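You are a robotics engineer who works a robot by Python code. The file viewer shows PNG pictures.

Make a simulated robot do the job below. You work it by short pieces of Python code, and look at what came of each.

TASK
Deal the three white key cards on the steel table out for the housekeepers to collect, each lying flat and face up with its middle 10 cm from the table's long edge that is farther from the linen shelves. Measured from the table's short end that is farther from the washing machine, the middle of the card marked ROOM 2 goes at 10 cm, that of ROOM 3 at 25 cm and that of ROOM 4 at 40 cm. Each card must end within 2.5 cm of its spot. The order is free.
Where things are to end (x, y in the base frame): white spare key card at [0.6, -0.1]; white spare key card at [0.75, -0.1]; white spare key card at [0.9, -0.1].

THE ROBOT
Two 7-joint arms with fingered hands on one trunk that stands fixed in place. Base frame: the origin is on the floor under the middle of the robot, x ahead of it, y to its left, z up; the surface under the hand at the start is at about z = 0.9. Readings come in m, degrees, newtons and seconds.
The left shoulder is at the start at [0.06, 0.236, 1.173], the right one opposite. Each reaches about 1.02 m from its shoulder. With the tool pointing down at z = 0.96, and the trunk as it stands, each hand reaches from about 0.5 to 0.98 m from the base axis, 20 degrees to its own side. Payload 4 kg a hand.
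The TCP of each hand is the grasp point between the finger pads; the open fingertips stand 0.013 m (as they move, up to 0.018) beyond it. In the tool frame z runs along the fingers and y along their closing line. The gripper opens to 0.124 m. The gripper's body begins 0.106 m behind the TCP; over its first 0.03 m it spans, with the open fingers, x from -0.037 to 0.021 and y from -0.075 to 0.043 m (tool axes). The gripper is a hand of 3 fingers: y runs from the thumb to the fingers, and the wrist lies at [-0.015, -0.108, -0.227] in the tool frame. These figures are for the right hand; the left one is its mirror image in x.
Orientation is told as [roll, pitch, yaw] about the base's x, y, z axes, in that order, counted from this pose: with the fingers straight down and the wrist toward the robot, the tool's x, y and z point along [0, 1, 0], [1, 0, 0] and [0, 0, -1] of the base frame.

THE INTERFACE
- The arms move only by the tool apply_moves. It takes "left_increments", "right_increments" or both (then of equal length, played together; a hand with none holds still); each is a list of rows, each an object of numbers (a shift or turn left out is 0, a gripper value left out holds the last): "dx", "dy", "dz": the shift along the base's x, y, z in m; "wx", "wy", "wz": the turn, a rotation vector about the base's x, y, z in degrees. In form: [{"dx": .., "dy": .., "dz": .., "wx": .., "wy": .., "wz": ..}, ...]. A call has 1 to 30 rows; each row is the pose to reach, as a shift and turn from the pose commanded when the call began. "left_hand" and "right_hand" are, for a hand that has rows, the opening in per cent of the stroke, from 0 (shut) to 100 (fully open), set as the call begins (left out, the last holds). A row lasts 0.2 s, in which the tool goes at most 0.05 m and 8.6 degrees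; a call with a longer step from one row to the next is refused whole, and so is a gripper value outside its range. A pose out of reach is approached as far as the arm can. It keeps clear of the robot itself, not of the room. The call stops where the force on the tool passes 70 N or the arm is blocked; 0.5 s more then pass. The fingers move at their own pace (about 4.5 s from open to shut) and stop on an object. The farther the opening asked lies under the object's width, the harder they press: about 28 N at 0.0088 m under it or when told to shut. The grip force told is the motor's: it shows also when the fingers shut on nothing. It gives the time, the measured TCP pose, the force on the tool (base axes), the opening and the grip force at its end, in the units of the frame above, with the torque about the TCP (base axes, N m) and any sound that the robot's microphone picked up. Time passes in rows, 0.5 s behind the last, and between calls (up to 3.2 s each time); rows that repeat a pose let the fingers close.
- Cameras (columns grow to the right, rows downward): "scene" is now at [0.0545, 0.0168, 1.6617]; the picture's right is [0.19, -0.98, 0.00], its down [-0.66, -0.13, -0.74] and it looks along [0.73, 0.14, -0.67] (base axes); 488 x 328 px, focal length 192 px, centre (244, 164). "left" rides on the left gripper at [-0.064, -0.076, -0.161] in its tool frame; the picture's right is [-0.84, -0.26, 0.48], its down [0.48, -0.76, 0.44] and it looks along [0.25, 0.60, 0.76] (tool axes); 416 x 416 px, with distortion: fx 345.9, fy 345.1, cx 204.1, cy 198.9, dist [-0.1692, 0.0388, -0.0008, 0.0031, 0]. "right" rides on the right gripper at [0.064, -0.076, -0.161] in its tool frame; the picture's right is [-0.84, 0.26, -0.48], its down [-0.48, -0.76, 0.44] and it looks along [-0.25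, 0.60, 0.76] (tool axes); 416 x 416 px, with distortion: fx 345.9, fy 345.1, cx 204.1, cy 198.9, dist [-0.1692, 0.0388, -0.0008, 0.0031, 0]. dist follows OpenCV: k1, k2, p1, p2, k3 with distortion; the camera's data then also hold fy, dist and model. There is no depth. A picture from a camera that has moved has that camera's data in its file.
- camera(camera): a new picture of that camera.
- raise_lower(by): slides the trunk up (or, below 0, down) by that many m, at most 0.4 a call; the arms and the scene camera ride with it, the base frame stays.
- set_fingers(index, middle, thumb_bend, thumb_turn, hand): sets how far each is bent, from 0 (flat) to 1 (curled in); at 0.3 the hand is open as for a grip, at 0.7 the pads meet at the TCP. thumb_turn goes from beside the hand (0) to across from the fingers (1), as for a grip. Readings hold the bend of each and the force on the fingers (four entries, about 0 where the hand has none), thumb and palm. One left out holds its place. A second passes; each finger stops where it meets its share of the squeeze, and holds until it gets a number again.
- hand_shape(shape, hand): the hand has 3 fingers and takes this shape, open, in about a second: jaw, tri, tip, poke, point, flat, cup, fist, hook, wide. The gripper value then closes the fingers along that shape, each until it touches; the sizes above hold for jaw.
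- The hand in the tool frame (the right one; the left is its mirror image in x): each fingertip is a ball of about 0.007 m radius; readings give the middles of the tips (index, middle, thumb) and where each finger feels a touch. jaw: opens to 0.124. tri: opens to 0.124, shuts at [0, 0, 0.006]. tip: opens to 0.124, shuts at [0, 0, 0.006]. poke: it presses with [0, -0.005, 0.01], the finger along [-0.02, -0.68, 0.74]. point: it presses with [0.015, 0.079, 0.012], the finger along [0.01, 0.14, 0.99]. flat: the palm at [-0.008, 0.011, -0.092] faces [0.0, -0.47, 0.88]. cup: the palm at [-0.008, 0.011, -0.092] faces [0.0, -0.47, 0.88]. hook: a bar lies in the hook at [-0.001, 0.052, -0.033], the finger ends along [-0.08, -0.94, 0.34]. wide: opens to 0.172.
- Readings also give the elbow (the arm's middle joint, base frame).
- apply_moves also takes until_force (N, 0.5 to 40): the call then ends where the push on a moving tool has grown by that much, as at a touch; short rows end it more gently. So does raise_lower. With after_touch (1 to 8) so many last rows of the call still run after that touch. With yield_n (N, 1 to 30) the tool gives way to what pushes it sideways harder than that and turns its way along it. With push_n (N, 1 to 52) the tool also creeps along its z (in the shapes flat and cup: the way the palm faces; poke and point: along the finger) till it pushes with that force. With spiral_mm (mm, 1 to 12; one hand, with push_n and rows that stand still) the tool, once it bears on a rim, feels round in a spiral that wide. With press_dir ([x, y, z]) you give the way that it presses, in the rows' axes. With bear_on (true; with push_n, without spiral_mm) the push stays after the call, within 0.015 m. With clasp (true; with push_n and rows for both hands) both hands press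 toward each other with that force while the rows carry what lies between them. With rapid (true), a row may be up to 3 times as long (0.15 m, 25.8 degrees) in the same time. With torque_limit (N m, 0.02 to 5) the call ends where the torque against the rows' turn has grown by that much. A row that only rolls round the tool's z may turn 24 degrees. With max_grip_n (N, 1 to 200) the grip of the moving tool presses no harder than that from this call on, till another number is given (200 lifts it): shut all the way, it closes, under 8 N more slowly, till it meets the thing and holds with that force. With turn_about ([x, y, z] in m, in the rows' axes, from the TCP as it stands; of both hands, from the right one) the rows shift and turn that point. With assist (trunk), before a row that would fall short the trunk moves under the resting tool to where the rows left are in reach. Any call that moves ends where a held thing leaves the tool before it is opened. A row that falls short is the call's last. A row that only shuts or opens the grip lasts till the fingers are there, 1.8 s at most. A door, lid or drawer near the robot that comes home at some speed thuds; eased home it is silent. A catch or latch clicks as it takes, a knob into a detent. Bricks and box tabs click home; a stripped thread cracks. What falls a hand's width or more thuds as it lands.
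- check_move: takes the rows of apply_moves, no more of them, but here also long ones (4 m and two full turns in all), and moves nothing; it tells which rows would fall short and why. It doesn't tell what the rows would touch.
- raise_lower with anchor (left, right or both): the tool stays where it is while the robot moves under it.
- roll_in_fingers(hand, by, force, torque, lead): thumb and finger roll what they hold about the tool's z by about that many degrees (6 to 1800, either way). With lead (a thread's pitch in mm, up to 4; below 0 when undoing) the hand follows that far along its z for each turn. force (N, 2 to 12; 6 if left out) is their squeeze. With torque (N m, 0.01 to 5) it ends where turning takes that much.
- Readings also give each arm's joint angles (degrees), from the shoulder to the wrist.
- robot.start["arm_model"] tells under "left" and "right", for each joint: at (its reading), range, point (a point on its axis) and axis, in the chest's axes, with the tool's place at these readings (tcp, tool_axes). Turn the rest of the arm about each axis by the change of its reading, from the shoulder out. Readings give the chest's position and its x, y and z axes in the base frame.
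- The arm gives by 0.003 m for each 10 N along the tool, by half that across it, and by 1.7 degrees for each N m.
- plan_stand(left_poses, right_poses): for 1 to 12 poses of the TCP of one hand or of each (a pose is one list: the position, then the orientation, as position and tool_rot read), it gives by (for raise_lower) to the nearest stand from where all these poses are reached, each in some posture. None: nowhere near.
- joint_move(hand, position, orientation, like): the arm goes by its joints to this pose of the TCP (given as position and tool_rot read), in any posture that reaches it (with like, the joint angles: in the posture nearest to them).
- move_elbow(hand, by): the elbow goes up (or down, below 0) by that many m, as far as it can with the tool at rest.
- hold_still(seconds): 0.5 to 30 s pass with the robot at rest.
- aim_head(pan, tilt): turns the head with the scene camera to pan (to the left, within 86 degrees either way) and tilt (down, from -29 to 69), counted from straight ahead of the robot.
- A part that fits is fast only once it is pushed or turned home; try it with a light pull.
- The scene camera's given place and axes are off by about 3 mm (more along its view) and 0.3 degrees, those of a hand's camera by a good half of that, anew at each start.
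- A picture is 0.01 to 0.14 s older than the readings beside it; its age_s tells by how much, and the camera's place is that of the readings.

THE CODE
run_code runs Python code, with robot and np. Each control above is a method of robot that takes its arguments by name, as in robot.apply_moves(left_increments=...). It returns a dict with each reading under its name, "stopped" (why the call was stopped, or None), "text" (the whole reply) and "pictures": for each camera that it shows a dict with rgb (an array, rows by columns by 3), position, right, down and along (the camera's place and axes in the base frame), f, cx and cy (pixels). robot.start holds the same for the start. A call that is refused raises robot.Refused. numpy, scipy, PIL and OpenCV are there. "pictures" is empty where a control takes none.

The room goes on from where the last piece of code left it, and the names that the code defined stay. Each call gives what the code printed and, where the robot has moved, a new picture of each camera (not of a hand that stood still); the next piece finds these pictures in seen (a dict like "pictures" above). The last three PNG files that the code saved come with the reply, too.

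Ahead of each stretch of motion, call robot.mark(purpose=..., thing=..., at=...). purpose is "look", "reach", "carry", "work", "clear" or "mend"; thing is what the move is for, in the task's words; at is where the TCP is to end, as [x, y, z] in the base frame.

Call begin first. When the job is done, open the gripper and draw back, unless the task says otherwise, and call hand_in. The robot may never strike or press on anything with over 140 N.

Request:
begin()

```text
The code runs in /workdir/runs/start0.
time_s: 0.0
left_position: [0.4892, 0.3277, 1.1394]
left_tool_rot: [0.0, 0.1, 0.0]
left_wrist_force: [-0.2, 0.4, -0.4]
left_wrist_torque: [0.02, 0.01, -0.03]
left_grip_width: 0.1237
left_gripper_force: 0.1
left_shape: jaw
left_bend: [0.3, 0.3, 0.3, 0.98]
left_finger forces: [0.0, 0.1, 0.1, 0.0, 0.1, 0.0]
left_fingertips: [[-0.0082, 0.0694, 0.0047], [0.0088, 0.0678, 0.0054], [-0.0003, -0.0698, 0.0025]]
left_joint angles: [10.5, -6.4, 4.2, 131.3, -38.1, 18.9, 19.5]
left_elbow: [0.0541, 0.3666, 1.5502]
right_position: [0.631, -0.092, 1.1353]
right_tool_rot: [0.0, 0.1, 0.0]
right_wrist_force: [0.0, -0.1, -0.3]
right_wrist_torque: [-0.01, 0.01, 0.01]
right_grip_width: 0.1235
right_gripper_force: 0.0
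right_shape: jaw
right_bend: [0.3, 0.3, 0.3, 0.98]
right_finger forces: [0.0, 0.0, 0.1, 0.0, 0.0, 0.1]
right_fingertips: [[0.0079, 0.0686, 0.0051], [-0.0084, 0.0685, 0.0049], [-0.0004, -0.0682, 0.0025]]
right_joint angles: [-54.7, 28.9, -41.9, 108.1, -27.4, 21.4, 38.1]
right_elbow: [0.2069, -0.1983, 1.5443]
trunk travel left (down, up): [-0.536, 0.054]
chest position: [0.0017, -0.0004, 1.1732]
chest axes: [[1.0, 0.0, -0.0014], [0.0, 1.0, -0.0007], [0.0014, 0.0007, 1.0]]
head pan, tilt: [10.8, 41.9]
at 0 s; pictures: scene, right, left
```

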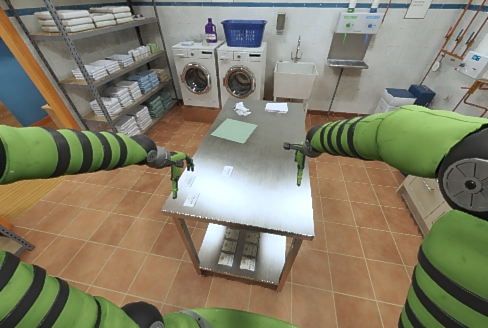

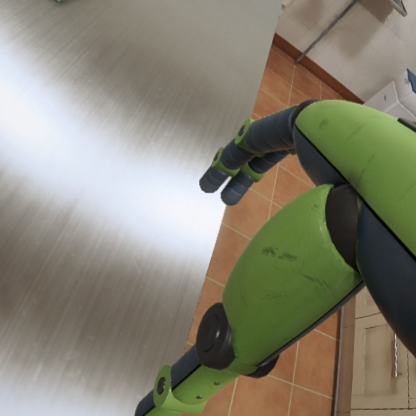

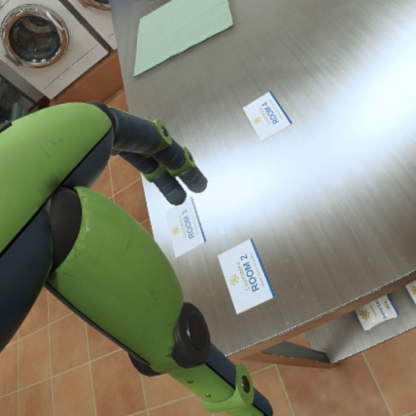

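```python
import numpy as np, cv2
from PIL import Image
P=robot.start['pictures']
for k,v in P.items():
    print(k,{a:(b if a!='rgb' else b.shape) for a,b in v.items()})
print({k:v for k,v in robot.start.items() if k not in('pictures','text')})
def up(rgb,s,name,box=None):
    im=Image.fromarray(rgb)
    if box: im=im.crop(box)
    im.resize((im.width*s,im.height*s),Image.BICUBIC).save(name)
up(P['scene']['rgb'],5,'scene.png',(140,80,340,300))
up(P['left']['rgb'],3,'left.png')
```

```text
scene {'position': array([0.0545, 0.0168, 1.6617]), 'right': array([ 1.877e-01, -9.822e-01,  4.000e-04]), 'down': array([-0.657 , -0.1258, -0.7433]), 'along': array([ 0.7301,  0.1392, -0.669 ]), 'f': 192.4, 'cx': 244.0, 'cy': 164.0, 'age_s': 0.031, 'rgb': (328, 488, 3)}
right {'position': array([ 0.5574, -0.0281,  1.2961]), 'right': array([ 0.2574, -0.8378,  0.4814]), 'down': array([-0.7611, -0.4828, -0.4333]), 'along': array([ 0.5955, -0.2548, -0.7619]), 'f': 345.9, 'cx': 204.1, 'cy': 198.9, 'fy': 345.1, 'dist': array([-0.1692,  0.0388, -0.0008,  0.0031,  0.    ]), 'model': 'radial', 'age_s': 0.053, 'rgb': (416, 416, 3)}
left {'position': array([0.4133, 0.2623, 1.3018]), 'right': array([-0.2575, -0.8379, -0.4811]), 'down': array([-0.7609,  0.4827, -0.4335]), 'along': array([ 0.5956,  0.2545, -0.7619]), 'f': 345.9, 'cx': 204.1, 'cy': 198.9, 'fy': 345.1, 'dist': array([-0.1692,  0.0388, -0.0008,  0.0031,  0.    ]), 'model': 'radial', 'age_s': 0.024, 'rgb': (416, 416, 3)}
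{'stopped': None, 'time_s': 0.0, 'left_position': [0.4892, 0.3277, 1.1394], 'left_tool_rot': [0.0, 0.1, 0.0], 'left_wrist_force': [-0.2, 0.4, -0.4], 'left_wrist_torque': [0.02, 0.01, -0.03], 'left_grip_width': 0.1237, 'left_gripper_force': 0.1, 'left_shape': 'jaw', 'left_bend': [0.3, 0.3, 0.3, 0.98], 'left_finger forces': [0.0, 0.1, 0.1, 0.0, 0.1, 0.0], 'left_fingertips': [[-0.0082, 0.0694, 0.0047], [0.0088, 0.0678, 0.0054], [-0.0003, -0.0698, 0.0025]], 'left_joint angles': [10.5, -6.4, 4.2, 131.3, -38.1, 18.9, 19.5], 'left_elbow': [0.0541, 0.3666, 1.5502], 'right_position': [0.631, -0.092, 1.1353], 'right_tool_rot': [0.0, 0.1, 0.0], 'right_wrist_force': [0.0, -0.1, -0.3], 'right_wrist_torque': [-0.01, 0.01, 0.01], 'right_grip_width': 0.1235, 'right_gripper_force': 0.0, 'right_shape': 'jaw', 'right_bend': [0.3, 0.3, 0.3, 0.98], 'right_finger forces': [0.0, 0.0, 0.1, 0.0, 0.0, 0.1], 'right_fingertips': [[0.0079, 0.0686, 0.0051], [-0.0084, 0.0685, 0.0049], [-0.0004, -0.0682, 0.0025]], 'right_joint angles': [-54.7, 28.9, -41.9, 108.1, -27.4, 21.4, 38.1], 'right_elbow': [0.2069, -0.1983, 1.5443], 'trunk travel left (down, up)': [-0.536, 0.054], 'chest position': [0.0017, -0.0004, 1.1732], 'chest axes': [[1.0, 0.0, -0.0014], [0.0, 1.0, -0.0007], [0.0014, 0.0007, 1.0]], 'head pan, tilt': [10.8, 41.9], 'arm_model': {'left': {'at': [10.47, -6.36, 4.22, 131.34, -38.1, 18.94, 19.48], 'range': [[-129.0, 129.0], [-84.0, 118.0], [-147.0, 147.0], [2.0, 147.0], [-164.0, 164.0], [-115.0, 115.0], [-172.0, 172.0]], 'point': [[0.0586, 0.1759, -0.1612], [0.0584, 0.2348, 0.0005], [0.0452, 0.2731, 0.1127], [0.0533, 0.368, 0.3772], [0.1725, 0.3683, 0.3389], [0.3783, 0.341, 0.195], [0.4205, 0.341, 0.1392]], 'axis': [[-0.0013, 0.3423, 0.9396], [-0.1812, 0.924, -0.3368], [0.1103, -0.3213, -0.9406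], [-0.1087, 0.9367, -0.3327], [-0.8146, 0.1079, 0.5699], [0.266, 0.9426, 0.2018], [-0.6032, -0.0006, 0.7976]], 'slides': [False, False, False, False, False, False, False], 'tcp': [0.4863, 0.3261, -0.0316], 'tool_axes': [[0.0, 1.0, 0.0007], [1.0, 0.0, 0.0017], [0.0017, 0.0007, -1.0]]}, 'right': {'at': [-54.67, 28.91, -41.87, 108.06, -27.45, 21.37, 38.12], 'range': [[-129.0, 129.0], [-84.0, 118.0], [-147.0, 147.0], [2.0, 147.0], [-164.0, 164.0], [-115.0, 115.0], [-172.0, 172.0]], 'point': [[0.0586, -0.1772, -0.1614], [0.0584, -0.2364, 0.0002], [0.0915, -0.2281, 0.1145], [0.2052, -0.1984, 0.3698], [0.3207, -0.1658, 0.3344], [0.5203, -0.1087, 0.1906], [0.5625, -0.1086, 0.1347]], 'axis': [[0.0013, 0.3435, -0.9392], [-0.8161, 0.5431, 0.1975], [0.2782, 0.0697, 0.958], [-0.2696, 0.9629, 0.0083], [0.7903, 0.2261, -0.5695], [-0.4929, 0.7868, -0.3715], [0.6032, 0.0013, -0.7976]], 'slides': [False, False, False, False, False, False, False], 'tcp': [0.6283, -0.0932, -0.0359], 'tool_axes': [[-0.0006, 1.0, 0.0012], [1.0, 0.0006, 0.0018], [0.0018, 0.0012, -1.0]]}}}
at 0 s; pictures: scene.png, left.png
```

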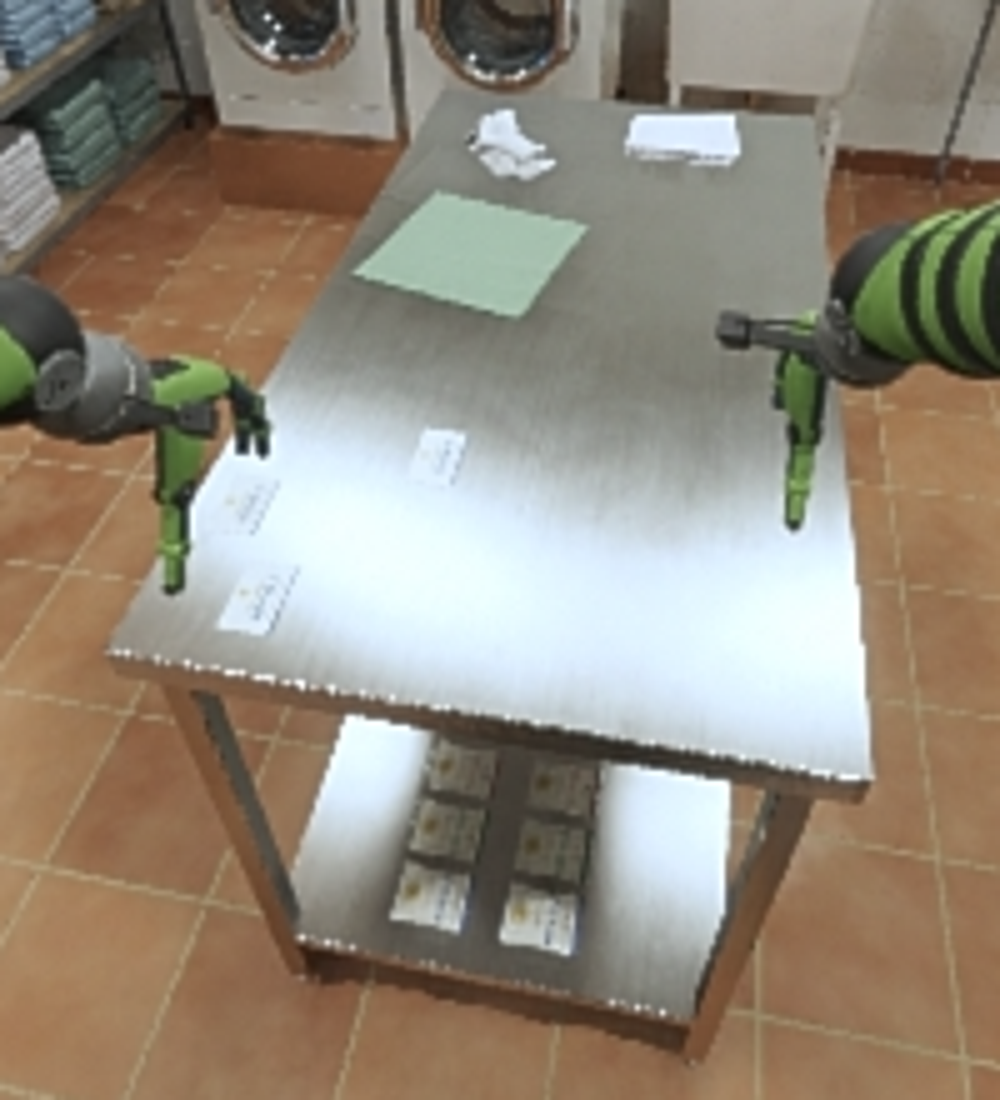

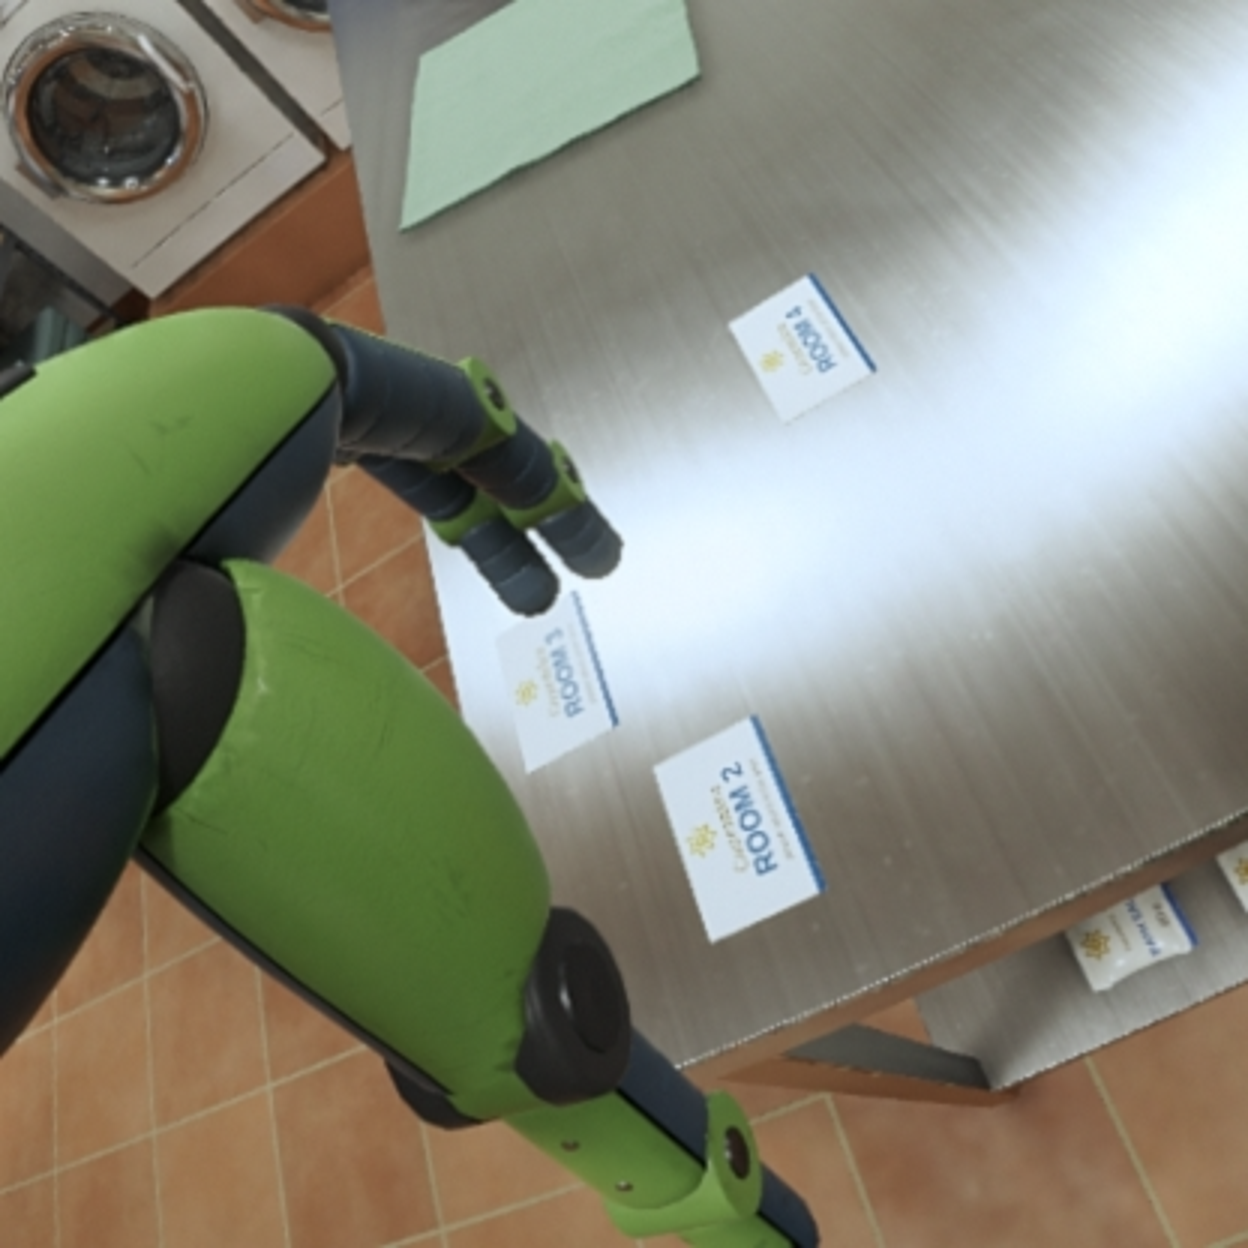

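```python
def ray(c,u,v):
    if 'dist' in c:
        K=np.array([[c['f'],0,c['cx']],[0,c['fy'],c['cy']],[0,0,1.]])
        n=cv2.undistortPointsIter(np.array([[[u,v]]],float),K,np.array(c['dist'],float),None,None,(cv2.TERM_CRITERIA_COUNT|cv2.TERM_CRITERIA_EPS,50,1e-9))[0,0]
    else: n=[(u-c['cx'])/c['f'],(v-c['cy'])/c['f']]
    d=np.array(c['along'])+n[0]*np.array(c['right'])+n[1]*np.array(c['down'])
    return np.array(c['position']),d/np.linalg.norm(d)
def onz(c,u,v,z=0.9):
    o,d=ray(c,u,v); return o+d*(z-o[2])/d[2]
def proj(c,p):
    q=np.array(p)-c['position']; q=np.array([q@c['right'],q@c['down'],q@c['along']])
    if 'dist' in c:
        K=np.array([[c['f'],0,c['cx']],[0,c['fy'],c['cy']],[0,0,1.]])
        return cv2.projectPoints(q[None],np.zeros(3),np.zeros(3),K,np.array(c['dist'],float))[0][0,0]
    return np.array([c['cx']+c['f']*q[0]/q[2],c['cy']+c['f']*q[1]/q[2]])
def tri(rs):
    A=np.zeros((3,3));b=np.zeros(3)
    for o,d in rs:
        M=np.eye(3)-np.outer(d,d);A+=M;b+=M@o
    return np.linalg.solve(A,b)
np.set_printoptions(precision=4,suppress=True)
L=P['left'];S=P['scene'];Rr=P['right']
cs={2:[(654,769),(756,714),(826,889),(713,942)],3:[(497,632),(577,591),(620,724),(529,772)],4:[(728,325),(812,272),(877,370),(786,421)]}
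for k,c in cs.items():
    for z in (0.9,):
        pts=np.array([onz(L,(u+.5)/3-.5,(v+.5)/3-.5,z) for u,v in c])
        print(k,z,pts.mean(0),[round(np.linalg.norm(pts[i]-pts[(i+1)%4]),4) for i in range(4)]);print(pts)
sc=lambda u,v:(140+(u+.5)/5-.5,80+(v+.5)/5-.5)
for n,(u,v) in {'nl':(106,650),'nr':(873,778),'fr':(815,115),'fl':(445,92),'c2':(259,598),'c3':(243,502),'c4':(438,458)}.items():
    print(n,onz(S,*sc(u,v)))
for k,uv in {2:(259,598),3:(243,502),4:(438,458)}.items():
    m=np.mean([onz(L,(u+.5)/3-.5,(v+.5)/3-.5) for u,v in cs[k]],0)
    print(k,tri([ray(S,*sc(*uv)),ray(L,*proj(L,m))]))
for u,v in [(680,1067),(1240,814),(430,560),(335,30)]: print('L edge',onz(L,u/3,v/3))
for u,v in [(281,5),(222,215),(190,335)]: print('R edge',onz(Rr,u,v))
```

```text
2 0.9 [0.5873 0.3776 0.9   ] [np.float64(0.0537), np.float64(0.0855), np.float64(0.0526), np.float64(0.0851)]
[[0.6295 0.4045 0.9   ]
 [0.6305 0.3508 0.9   ]
 [0.545  0.3512 0.9   ]
 [0.5444 0.4037 0.9   ]]
3 0.9 [0.7022 0.44   0.9   ] [np.float64(0.0511), np.float64(0.0839), np.float64(0.053), np.float64(0.0872)]
[[0.7467 0.4652 0.9   ]
 [0.7433 0.4143 0.9   ]
 [0.6593 0.4137 0.9   ]
 [0.6595 0.4667 0.9   ]]
4 0.9 [0.8129 0.2531 0.9   ] [np.float64(0.0545), np.float64(0.0869), np.float64(0.0518), np.float64(0.0844)]
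[[0.8552 0.2808 0.9   ]
 [0.8562 0.2263 0.9   ]
 [0.7694 0.2267 0.9   ]
 [0.7708 0.2785 0.9   ]]
nl [0.4989 0.4981 0.9   ]
nr [ 0.5027 -0.1976  0.9   ]
fr [ 1.8136 -0.1946  0.9   ]
fl [1.7846 0.4969 0.9   ]
c2 [0.583  0.3808 0.9   ]
c3 [0.7017 0.4478 0.9   ]
c4 [0.8078 0.2576 0.9   ]
2 [0.5879 0.381  0.8951]
3 [0.6762 0.4274 0.9328]
4 [0.7961 0.2534 0.9143]
L edge [0.5016 0.4337 0.9   ]
L edge [0.5017 0.201  0.9   ]
L edge [0.8193 0.4965 0.9   ]
L edge [1.6252 0.4934 0.9   ]
R edge [ 1.6873 -0.1942  0.9   ]
R edge [ 0.8573 -0.1959  0.9   ]
R edge [ 0.6713 -0.1997  0.9   ]
at 0 s; pictures: none, as the robot has not moved
```

```python
cards={2:np.array([0.587,0.378]),3:np.array([0.702,0.441]),4:np.array([0.812,0.254])}
spots={2:np.array([0.6,-0.1]),3:np.array([0.75,-0.1]),4:np.array([0.9,-0.1])}
l0=np.array(robot.start['left_position']);r0=np.array(robot.start['right_position'])
def row(d,w=(0,0,0)): return dict(dx=float(d[0]),dy=float(d[1]),dz=float(d[2]),wx=float(w[0]),wy=float(w[1]),wz=float(w[2]))
off=np.array([0.133,0,0.013])
rows=[]
for k in (2,4,3):
    for p,z in ((cards[k],0.94),(cards[k],0.9),((cards[k]+spots[k])/2,0.9),(spots[k],0.9)):
        rows.append(row(np.r_[p,z]-off-l0))
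rr=[row(np.array([0.52,-0.40,1.135])-r0)]*len(rows)
r=robot.check_move(left_increments=rows,right_increments=rr);print(r['text'])
# top view of the table from the start pictures
def top(c,name,x0=0.45,x1=1.05,y0=-0.25,y1=0.55,res=0.001,z=0.9):
    xs=np.arange(x1,x0,-res);ys=np.arange(y1,y0,-res)
    X,Y=np.meshgrid(xs,ys,indexing='ij');Q=np.stack([X,Y,np.full_like(X,z)],-1)-c['position']
    q=np.stack([Q@c['right'],Q@c['down'],Q@c['along']],-1)
    a=q[...,0]/q[...,2];b=q[...,1]/q[...,2];bad=q[...,2]<=0.01
    if 'dist' in c:
        k1,k2,p1,p2,k3=c['dist'];r2=a*a+b*b;s=1+k1*r2+k2*r2*r2;bad|=r2>1.3
        a,b=a*s+2*p1*a*b+p2*(r2+2*a*a),b*s+p1*(r2+2*b*b)+2*p2*a*b
    u=c['cx']+c['f']*a;v=c['cy']+c.get('fy',c['f'])*b;u[bad]=-10
    im=cv2.remap(c['rgb'],u.astype('f4'),v.astype('f4'),cv2.INTER_CUBIC)
    if name: Image.fromarray(im).save(name)
    return im
top(L,'topL.png');top(Rr,'topR.png');
```

```text
every row is in reach
left fingertips at the last pose, as now bent (base frame): [[0.685, -0.109, 0.883], [0.685, -0.092, 0.883], [0.547, -0.101, 0.886]]
right fingertips at the last pose, as now bent (base frame): [[0.588, -0.392, 1.131], [0.588, -0.409, 1.131], [0.45, -0.401, 1.134]]
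at 0 s; pictures: scene, topL.png, topR.png
```

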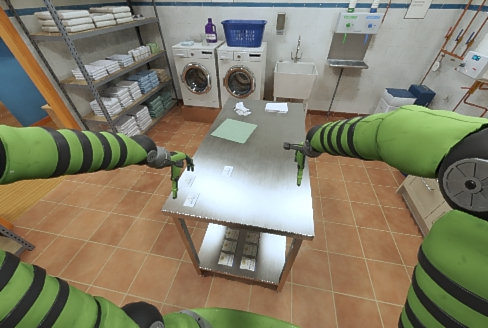

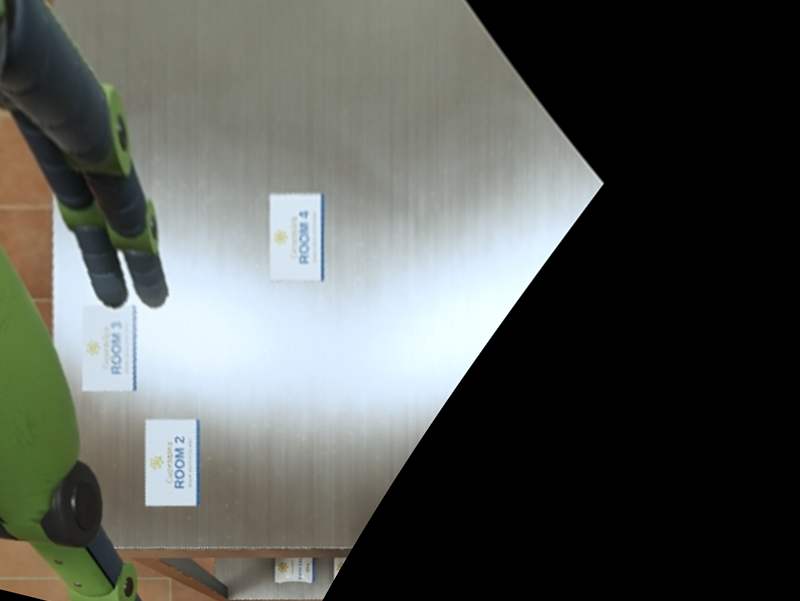

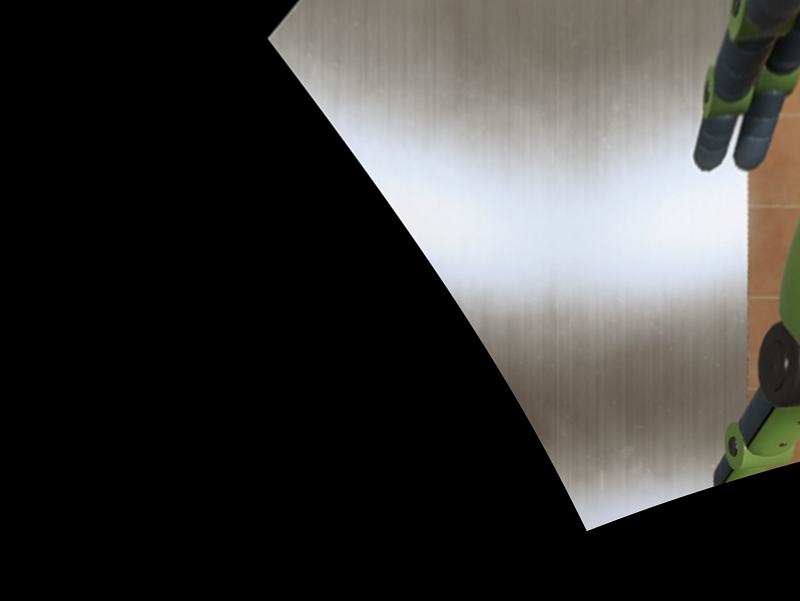

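```python
robot.mark(purpose="reach",thing="white key card marked ROOM 2",at=[0.454,0.378,0.888])
r=robot.hand_shape(shape="flat",hand="left");print(r['text'])
```

```text
time_s: 0.9
left_position: [0.4896, 0.3272, 1.1394]
left_tool_rot: [-0.1, 0.1, 0.0]
left_wrist_force: [-0.8, 0.0, 0.2]
left_wrist_torque: [-0.02, 0.02, 0.02]
left_grip_width: 0.1181
left_gripper_force: 0.0
left_shape: flat
left_bend: [0.02, 0.02, 0.99, 0.05]
left_finger forces: [0.1, 0.0, 0.1, 0.1, 0.1, 0.0]
left_fingertips: [[-0.0118, 0.1185, -0.0248], [0.0104, 0.1294, -0.0175], [-0.0558, 0.0751, -0.0524]]
left_joint angles: [10.4, -6.3, 4.3, 131.2, -38.1, 19.0, 19.5]
left_elbow: [0.0558, 0.3689, 1.5506]
right_position: [0.6315, -0.0924, 1.1354]
right_tool_rot: [0.0, 0.1, 0.0]
right_wrist_force: [-0.2, 0.2, 0.0]
right_wrist_torque: [0.04, -0.02, 0.01]
right_grip_width: 0.1235
right_gripper_force: 0.1
right_shape: jaw
right_bend: [0.3, 0.3, 0.3, 0.98]
right_finger forces: [0.0, 0.0, 0.0, 0.0, 0.1, 0.0]
right_fingertips: [[0.0079, 0.0686, 0.0051], [-0.0084, 0.0685, 0.0049], [-0.0004, -0.0682, 0.0025]]
right_joint angles: [-54.5, 28.9, -41.8, 107.9, -27.4, 21.5, 38.0]
right_elbow: [0.2077, -0.197, 1.5442]
trunk travel left (down, up): [-0.536, 0.054]
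chest position: [0.0018, -0.0004, 1.1732]
chest axes: [[1.0, 0.0, -0.0014], [0.0, 1.0, -0.0007], [0.0014, 0.0007, 1.0]]
head pan, tilt: [10.8, 41.9]
at 1 s; pictures: scene, left
```

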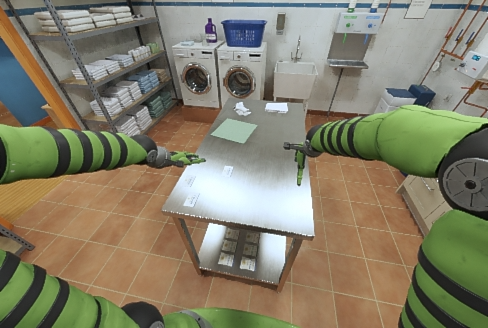

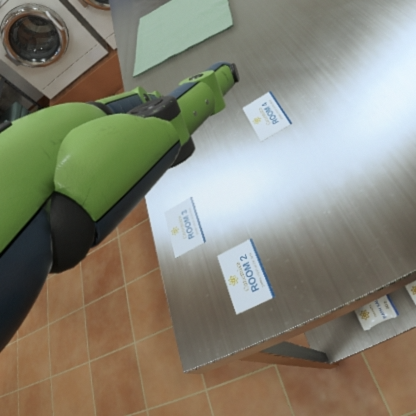

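```python
from scipy.spatial.transform import Rotation as Rot
r=robot.check_move(left_increments=[row((0,0,0))]);print(r['text'])
c=robot.camera(camera='left');print(c['text'])
R0=np.array([[0,1,0],[1,0,0],[0,0,-1.]]).T
def Rt(rpy): return Rot.from_euler('xyz',rpy,degrees=True).as_matrix()@R0
tips=np.array([[-0.0118, 0.1185, -0.0248], [0.0104, 0.1294, -0.0175], [-0.0558, 0.0751, -0.0524]])
for rpy in ([0,0,0],[15,0,-15],[18,0,-15],[15,-5,-15]):
    print(rpy,(Rt(rpy)@tips.T).T, Rt(rpy)@np.array([0.015,-0.108,-0.227]))
rpy=[17,0,-15];off=Rt(rpy)@tips[:2].mean(0)-[0,0,0.007]
w=Rot.from_euler('xyz',rpy,degrees=True).as_rotvec(degrees=True)
rows=[]
for k in (2,4,3):
    for p,z in ((cards[k],0.94),(cards[k],0.9),((cards[k]+spots[k])/2,0.9),(spots[k],0.9)):
        rows.append(row(np.r_[p,z]-off-l0,w))
r=robot.check_move(left_increments=rows,right_increments=rr);print(r['text'])
```

```text
every row is in reach
left fingertips at the last pose, as now bent (base frame): [[0.607, 0.315, 1.165], [0.618, 0.338, 1.158], [0.564, 0.271, 1.193]]
taken
[0, 0, 0] [[ 0.1185 -0.0118  0.0248]
 [ 0.1294  0.0104  0.0175]
 [ 0.0751 -0.0558  0.0524]] [-0.108  0.015  0.227]
[15, 0, -15] [[ 0.1099 -0.0479  0.0209]
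 [ 0.1264 -0.0282  0.0196]
 [ 0.0551 -0.0846  0.0362]] [-0.1158 -0.0148  0.2231]
[18, 0, -15] [[ 0.1096 -0.0489  0.0199]
 [ 0.1262 -0.0292  0.0199]
 [ 0.0546 -0.0863  0.0326]] [-0.1188 -0.026   0.2205]
[15, -5, -15] [[ 0.1077 -0.0473  0.0311]
 [ 0.1243 -0.0276  0.0308]
 [ 0.0518 -0.0837  0.0426]] [-0.1342 -0.0099  0.2129]
every row is in reach
left fingertips at the last pose, as now bent (base frame): [[0.741, -0.111, 0.908], [0.758, -0.09, 0.908], [0.687, -0.148, 0.921]]
right fingertips at the last pose, as now bent (base frame): [[0.588, -0.392, 1.131], [0.588, -0.409, 1.131], [0.45, -0.401, 1.134]]
at 1 s; pictures: scene
```

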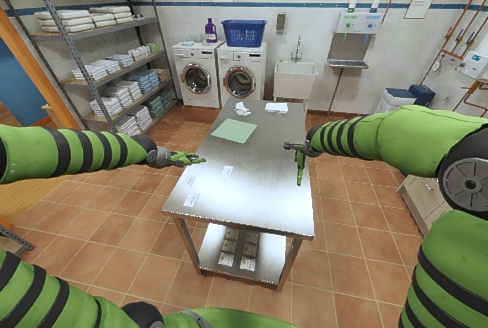

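```python
RPY=[17.5,0,-15]
def ease(t): return t*t*(3-2*t)
def tipsW(r,h='left'):
    return np.array(r[h+'_position'])+(Rt(r[h+'_tool_rot'])@np.array(r[h+'_fingertips']).T).T
def show(r):
    print('t',r['time_s'],'stopped',r['stopped'])
    for k in ('left_position','left_tool_rot','left_wrist_force','left_wrist_torque','left_finger forces','left_bend','left_fingertips','left_joint angles','right_position','chest position'): print(' ',k,r.get(k))
    print(tipsW(r))
off=Rt(RPY)@tips[:2].mean(0)-[0,0,0.007]
goal=np.r_[cards[2],0.925]-off
w=(Rot.from_euler('xyz',RPY,degrees=True)*Rot.from_euler('xyz',[0,0.1,0],degrees=True).inv()).as_rotvec(degrees=True)
rg=np.array([0.52,-0.40,1.135])
n=10
robot.mark(purpose="reach",thing="white key card marked ROOM 2",at=list(map(float,np.r_[cards[2],0.901]-off)))
r=robot.apply_moves(left_increments=[row((goal-l0)*ease(i/n),w*ease(i/n)) for i in range(1,n+1)],
                    right_increments=[row((rg-r0)*ease(i/n)) for i in range(1,n+1)])
show(r);print(goal)
c=r['pictures']['left'];up(c['rgb'],2,'left.png');top(c,'topL.png');
```

```text
t 5.1 stopped None
  left_position [0.467, 0.4175, 0.9126]
  left_tool_rot [17.4, 0.0, -14.9]
  left_wrist_force [-1.0, 0.0, -0.1]
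  left_wrist_torque [0.01, 0.0, 0.03]
  left_finger forces [0.0, 0.0, 0.1, 0.0, 0.1, 0.0]
  left_bend [0.0, 0.0, 0.98, 0.0]
  left_fingertips [[-0.0112, 0.1216, -0.0273], [0.0107, 0.1322, -0.0205], [-0.0477, 0.0794, -0.054]]
  left_joint angles [60.9, 24.6, 34.9, 141.3, -162.8, 30.1, 98.5]
  right_position [0.5204, -0.4011, 1.134]
  chest position [0.0004, 0.0012, 1.1735]
[[0.5797 0.368  0.9353]
 [0.5958 0.3874 0.9354]
 [0.5279 0.3375 0.9499]]
[0.4691 0.4169 0.912 ]
Traceback (most recent call last):
  File "code6", line 19, in <module>
    c=r['pictures']['left'];up(c['rgb'],2,'left.png');top(c,'topL.png');
      ~~~~~~~~~~~~~^^^^^^^^
KeyError: 'left'
at 5 s; pictures: scene, right, left
```

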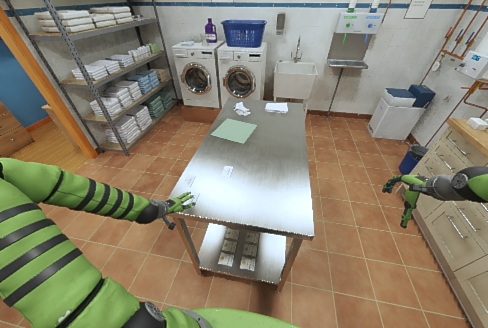

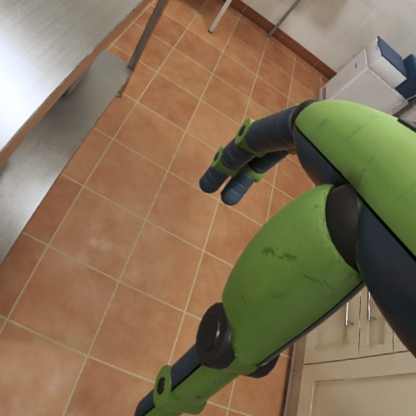

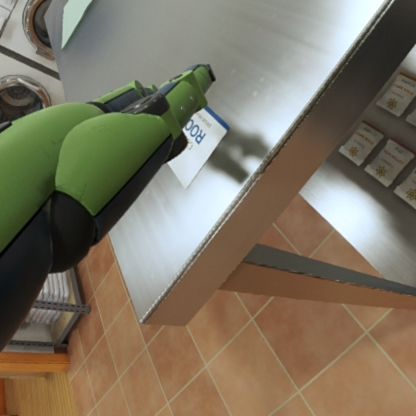

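```python
c=seen['left'];up(c['rgb'],6,'left.png',(150,60,270,200));top(c,'topL.png')
for a,b in (((228,128.5),cs[2][2]),((186.5,188),cs[2][3])):
    print(tri([ray(c,*a),ray(L,(b[0]+.5)/3-.5,(b[1]+.5)/3-.5)]),onz(c,*a))
d=np.r_[spots[2]-cards[2],0]
rows=[row((0,0,-0.028))]+[row(np.array([0,0,-0.028])+d*i/20) for i in range(1,21)]
print(robot.check_move(left_increments=rows)['text'])
print(r['text'])
```

```text
[0.5451 0.353  0.9004] [0.5462 0.355  0.9   ]
[0.5441 0.4044 0.9009] [0.5453 0.4059 0.9   ]
every row is in reach
left fingertips at the last pose, as now bent (base frame): [[0.593, -0.112, 0.907], [0.61, -0.092, 0.908], [0.542, -0.143, 0.922]]
time_s: 5.1
left_position: [0.467, 0.4175, 0.9126]
left_tool_rot: [17.4, 0.0, -14.9]
left_wrist_force: [-1.0, 0.0, -0.1]
left_wrist_torque: [0.01, 0.0, 0.03]
left_grip_width: 0.1181
left_gripper_force: 0.0
left_shape: flat
left_bend: [0.0, 0.0, 0.98, 0.0]
left_finger forces: [0.0, 0.0, 0.1, 0.0, 0.1, 0.0]
left_fingertips: [[-0.0112, 0.1216, -0.0273], [0.0107, 0.1322, -0.0205], [-0.0477, 0.0794, -0.054]]
left_joint angles: [60.9, 24.6, 34.9, 141.3, -162.8, 30.1, 98.5]
left_elbow: [0.1735, 0.5033, 1.4455]
right_position: [0.5204, -0.4011, 1.134]
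right_tool_rot: [0.0, 0.1, 0.0]
right_wrist_force: [0.3, -0.5, 0.2]
right_wrist_torque: [0.01, -0.03, -0.04]
right_grip_width: 0.1235
right_gripper_force: 0.1
right_shape: jaw
right_bend: [0.3, 0.3, 0.3, 0.98]
right_finger forces: [0.0, 0.0, 0.1, 0.0, 0.0, 0.0]
right_fingertips: [[0.0079, 0.0686, 0.0051], [-0.0084, 0.0685, 0.0049], [-0.0004, -0.0682, 0.0025]]
right_joint angles: [-38.1, -2.7, -53.3, 122.8, -24.0, 19.2, -2.9]
right_elbow: [0.0826, -0.3929, 1.5361]
left joints allow a turn about the tool's z of: [310.0, -110.0]
right joints allow a turn about the tool's z of: [0.0, 0.0]
trunk travel left (down, up): [-0.536, 0.054]
chest position: [0.0004, 0.0012, 1.1735]
chest axes: [[1.0, 0.0, -0.0011], [0.0, 1.0, -0.0002], [0.0011, 0.0002, 1.0]]
head pan, tilt: [10.8, 41.9]
at 5 s; pictures: scene, left.png, topL.png
```

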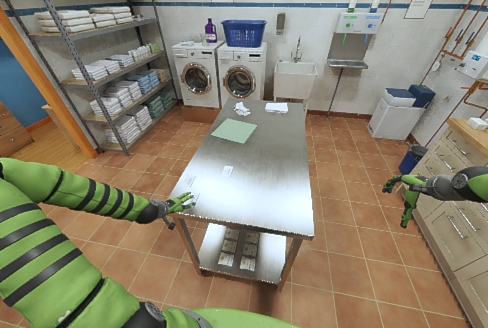

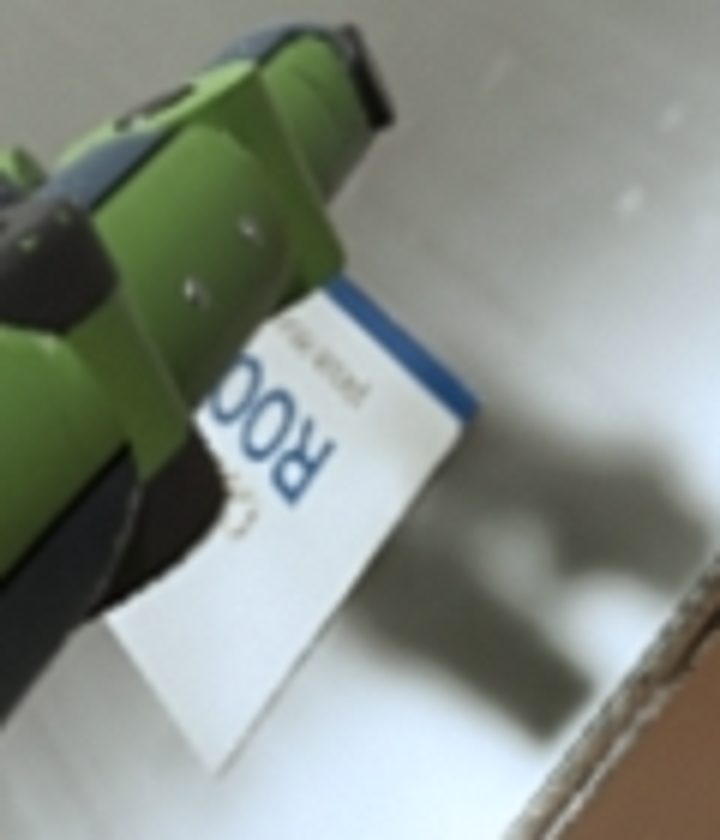

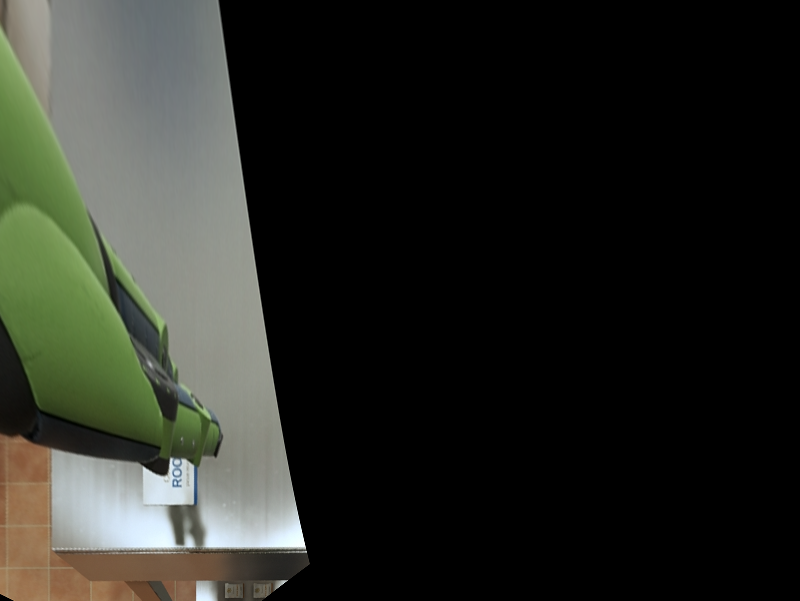

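```python
robot.mark(purpose="reach",thing="white key card marked ROOM 2",at=[0.468,0.417,0.885])
zs=[0.005,0.010,0.015,0.020,0.024,0.026,0.028,0.030,0.032,0.034,0.036,0.038]
r=robot.apply_moves(left_increments=[row((0,0,-z)) for z in zs],until_force=2.5)
print(r['text']);print(tipsW(r))
```

```text
time_s: 7.8
left_position: [0.4691, 0.4158, 0.8842]
left_tool_rot: [17.5, -0.5, -15.0]
left_wrist_force: [0.0, -0.2, 0.6]
left_wrist_torque: [-0.07, -0.19, -0.02]
left_grip_width: 0.1181
left_gripper_force: 0.0
left_shape: flat
left_bend: [0.0, 0.0, 0.98, 0.0]
left_finger forces: [1.1, 0.3, 0.0, 0.0, 0.0, 0.0]
left_fingertips: [[-0.0112, 0.1216, -0.0273], [0.0107, 0.1322, -0.0205], [-0.0477, 0.0794, -0.054]]
left_touch: [[-0.0133, 0.1206, -0.021], -, -]
left_joint angles: [72.8, 35.7, 47.2, 140.4, -156.6, 37.1, 83.8]
left_elbow: [0.1626, 0.5633, 1.3824]
right_position: [0.5205, -0.4012, 1.1339]
right_tool_rot: [0.0, 0.1, 0.0]
right_wrist_force: [0.1, -0.2, 0.1]
right_wrist_torque: [0.03, -0.02, 0.0]
right_grip_width: 0.1235
right_gripper_force: 0.0
right_shape: jaw
right_bend: [0.3, 0.3, 0.3, 0.98]
right_finger forces: [0.0, 0.0, 0.1, 0.0, 0.0, 0.1]
right_fingertips: [[0.0079, 0.0686, 0.0051], [-0.0084, 0.0685, 0.0049], [-0.0004, -0.0682, 0.0025]]
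right_joint angles: [-38.1, -2.7, -53.3, 122.7, -24.1, 19.3, -2.8]
right_elbow: [0.0826, -0.3929, 1.5361]
left joints allow a turn about the tool's z of: [310.0, -110.0]
trunk travel left (down, up): [-0.536, 0.054]
chest position: [0.0005, 0.0012, 1.1732]
chest axes: [[1.0, 0.0, -0.0012], [0.0, 1.0, -0.0001], [0.0012, 0.0001, 1.0]]
head pan, tilt: [10.8, 41.9]
stopped in row 11 (left hand): the force on the tool changed by as much as was asked; the commanded pose now lies on the row's line, as far along as the tool got
[[0.5815 0.3661 0.9079]
 [0.5976 0.3855 0.9081]
 [0.5295 0.3357 0.922 ]]
at 8 s; pictures: scene, left
```

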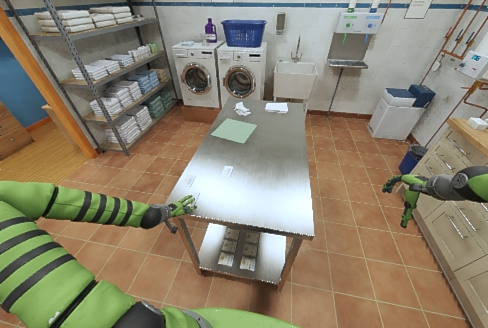

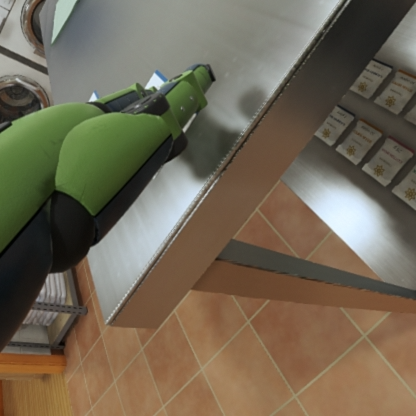

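```python
p_start=np.array(r['left_position']);tip_start=tipsW(r)[:2].mean(0)
d=np.r_[spots[2]-cards[2],0]
robot.mark(purpose="carry",thing="white key card marked ROOM 2",at=list(map(float,p_start+d)))
dz=np.array([0,0,-0.0015]);n=9
rows=[row(dz),row(dz)]+[row(dz+0.3*d*ease(i/n)) for i in range(1,n+1)]
r=robot.apply_moves(left_increments=rows,push_n=4,press_dir=[0,0,-1])
print(r['text']);print(tipsW(r))
c=robot.camera(camera='scene')['pictures']['scene'];up(c['rgb'],6,'scene.png',(150,140,330,250))
c=robot.camera(camera='left')['pictures']['left'];up(c['rgb'],5,'left.png',(60,30,260,180))
```

```text
time_s: 10.7
left_position: [0.4724, 0.2722, 0.8822]
left_tool_rot: [17.4, -1.0, -14.8]
left_wrist_force: [-0.7, 1.2, 3.7]
left_wrist_torque: [-0.19, -0.44, 0.14]
left_grip_width: 0.0
left_gripper_force: 0.0
left_shape: flat
left_bend: [0.0, 0.0, 0.98, 0.0]
left_finger forces: [2.5, 1.1, 0.1, 0.1, 0.0, 0.0]
left_fingertips: [[-0.0112, 0.1216, -0.0273], [0.0107, 0.1322, -0.0205], [-0.0477, 0.0794, -0.054]]
left_touch: [[-0.0132, 0.1209, -0.0223], [0.009, 0.1314, -0.0137], -]
left_joint angles: [52.2, 47.4, 48.1, 146.3, -146.1, 62.5, 88.7]
left_elbow: [0.2749, 0.5368, 1.3306]
right_position: [0.5202, -0.4013, 1.134]
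right_tool_rot: [0.0, 0.1, 0.0]
right_wrist_force: [0.4, -0.2, -0.6]
right_wrist_torque: [0.02, 0.02, -0.03]
right_grip_width: 0.1235
right_gripper_force: 0.0
right_shape: jaw
right_bend: [0.3, 0.3, 0.3, 0.98]
right_finger forces: [0.0, 0.0, 0.0, 0.1, 0.1, 0.1]
right_fingertips: [[0.0079, 0.0686, 0.0051], [-0.0084, 0.0685, 0.0049], [-0.0004, -0.0682, 0.0025]]
right_joint angles: [-38.1, -2.8, -53.2, 122.8, -24.3, 19.3, -2.7]
right_elbow: [0.0826, -0.3929, 1.5361]
left joints allow a turn about the tool's z of: [50.0, -90.0]
trunk travel left (down, up): [-0.536, 0.054]
chest position: [0.0006, 0.0011, 1.1732]
chest axes: [[1.0, 0.0, -0.0012], [0.0, 1.0, -0.0001], [0.0012, 0.0001, 1.0]]
head pan, tilt: [10.8, 41.9]
[[0.5847 0.223  0.907 ]
 [0.6009 0.2425 0.9073]
 [0.5328 0.1925 0.9208]]
at 11 s; pictures: scene, left, scene.png, left.png
```

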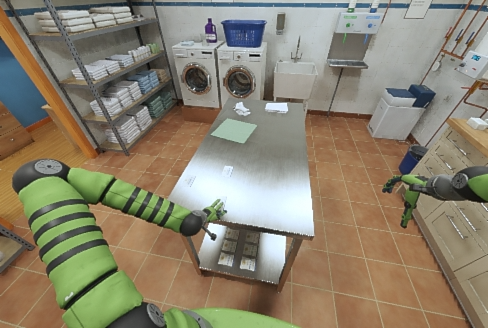

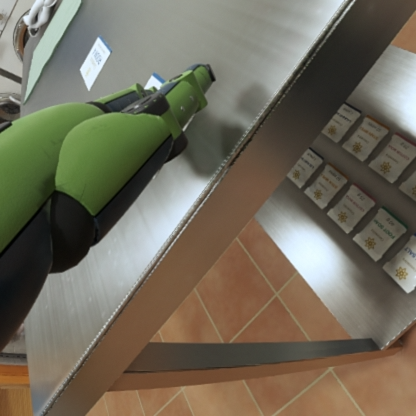

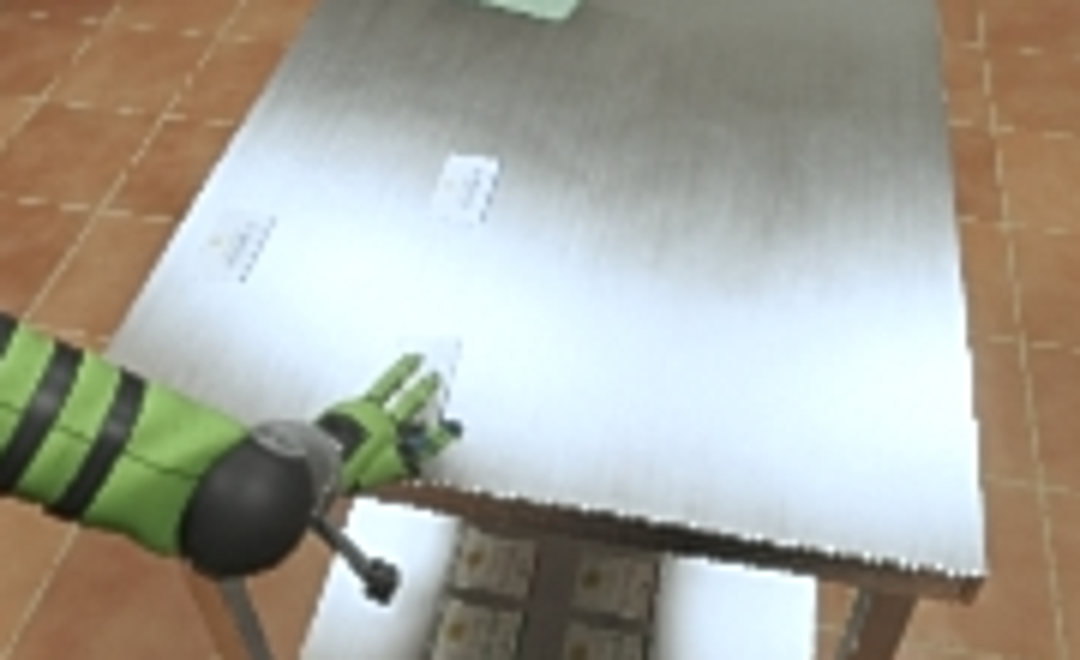

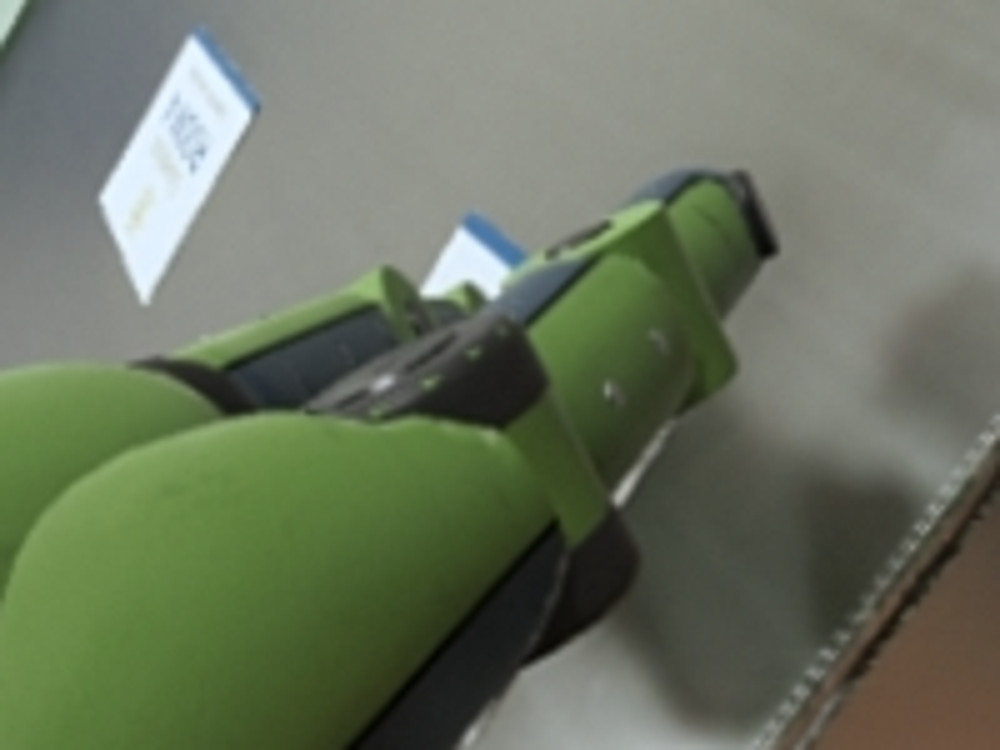

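```python
corner=onz(c,153.6,71.8,0.9008);mid=corner[:2]+[-0.0428,0.027];print(corner,mid,tipsW(r)[:2].mean(0))
d=np.r_[0.7*(spots[2]-cards[2]),0];print(d,spots[2]-mid)
n=16
rows=[row(d*ease(i/n)) for i in range(1,n+1)]
t=robot.check_move(left_increments=rows)['text'];print(t)
if t.startswith('every row'):
    r=robot.apply_moves(left_increments=rows,push_n=4,press_dir=[0,0,-1])
    show(r)
    c=robot.camera(camera='scene')['pictures']['scene'];up(c['rgb'],6,'scene.png',(150,140,330,250))
    c=robot.camera(camera='left')['pictures']['left'];up(c['rgb'],5,'left.png',(60,30,260,180))
```

```text
[0.6375 0.2127 0.9008] [0.5947 0.2397] [0.5928 0.2327 0.9071]
[ 0.0091 -0.3346  0.    ] [ 0.0053 -0.3397]
every row is in reach
left fingertips at the last pose, as now bent (base frame): [[0.593, -0.112, 0.903], [0.61, -0.092, 0.903], [0.543, -0.142, 0.918]]
t 14.6 stopped None
  left_position [0.4808, -0.0635, 0.8822]
  left_tool_rot [17.3, -1.2, -14.8]
  left_wrist_force [0.8, 0.7, 4.9]
  left_wrist_torque [-0.24, -0.57, 0.14]
  left_finger forces [4.0, 1.0, 0.1, 0.0, 0.1, 0.0]
  left_bend [0.0, 0.0, 0.98, 0.0]
  left_fingertips [[-0.012, 0.1211, -0.0259], [0.0107, 0.1322, -0.0205], [-0.0477, 0.0794, -0.054]]
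  left_joint angles [1.9, 75.7, 49.8, 121.7, -124.4, 89.9, 99.6]
  right_position [0.5194, -0.4026, 1.1345]
  chest position [0.0012, -0.0011, 1.1717]
[[ 0.5925 -0.1128  0.9059]
 [ 0.6092 -0.0932  0.9077]
 [ 0.5411 -0.1431  0.9212]]
at 15 s; pictures: scene, left, scene.png, left.png
```

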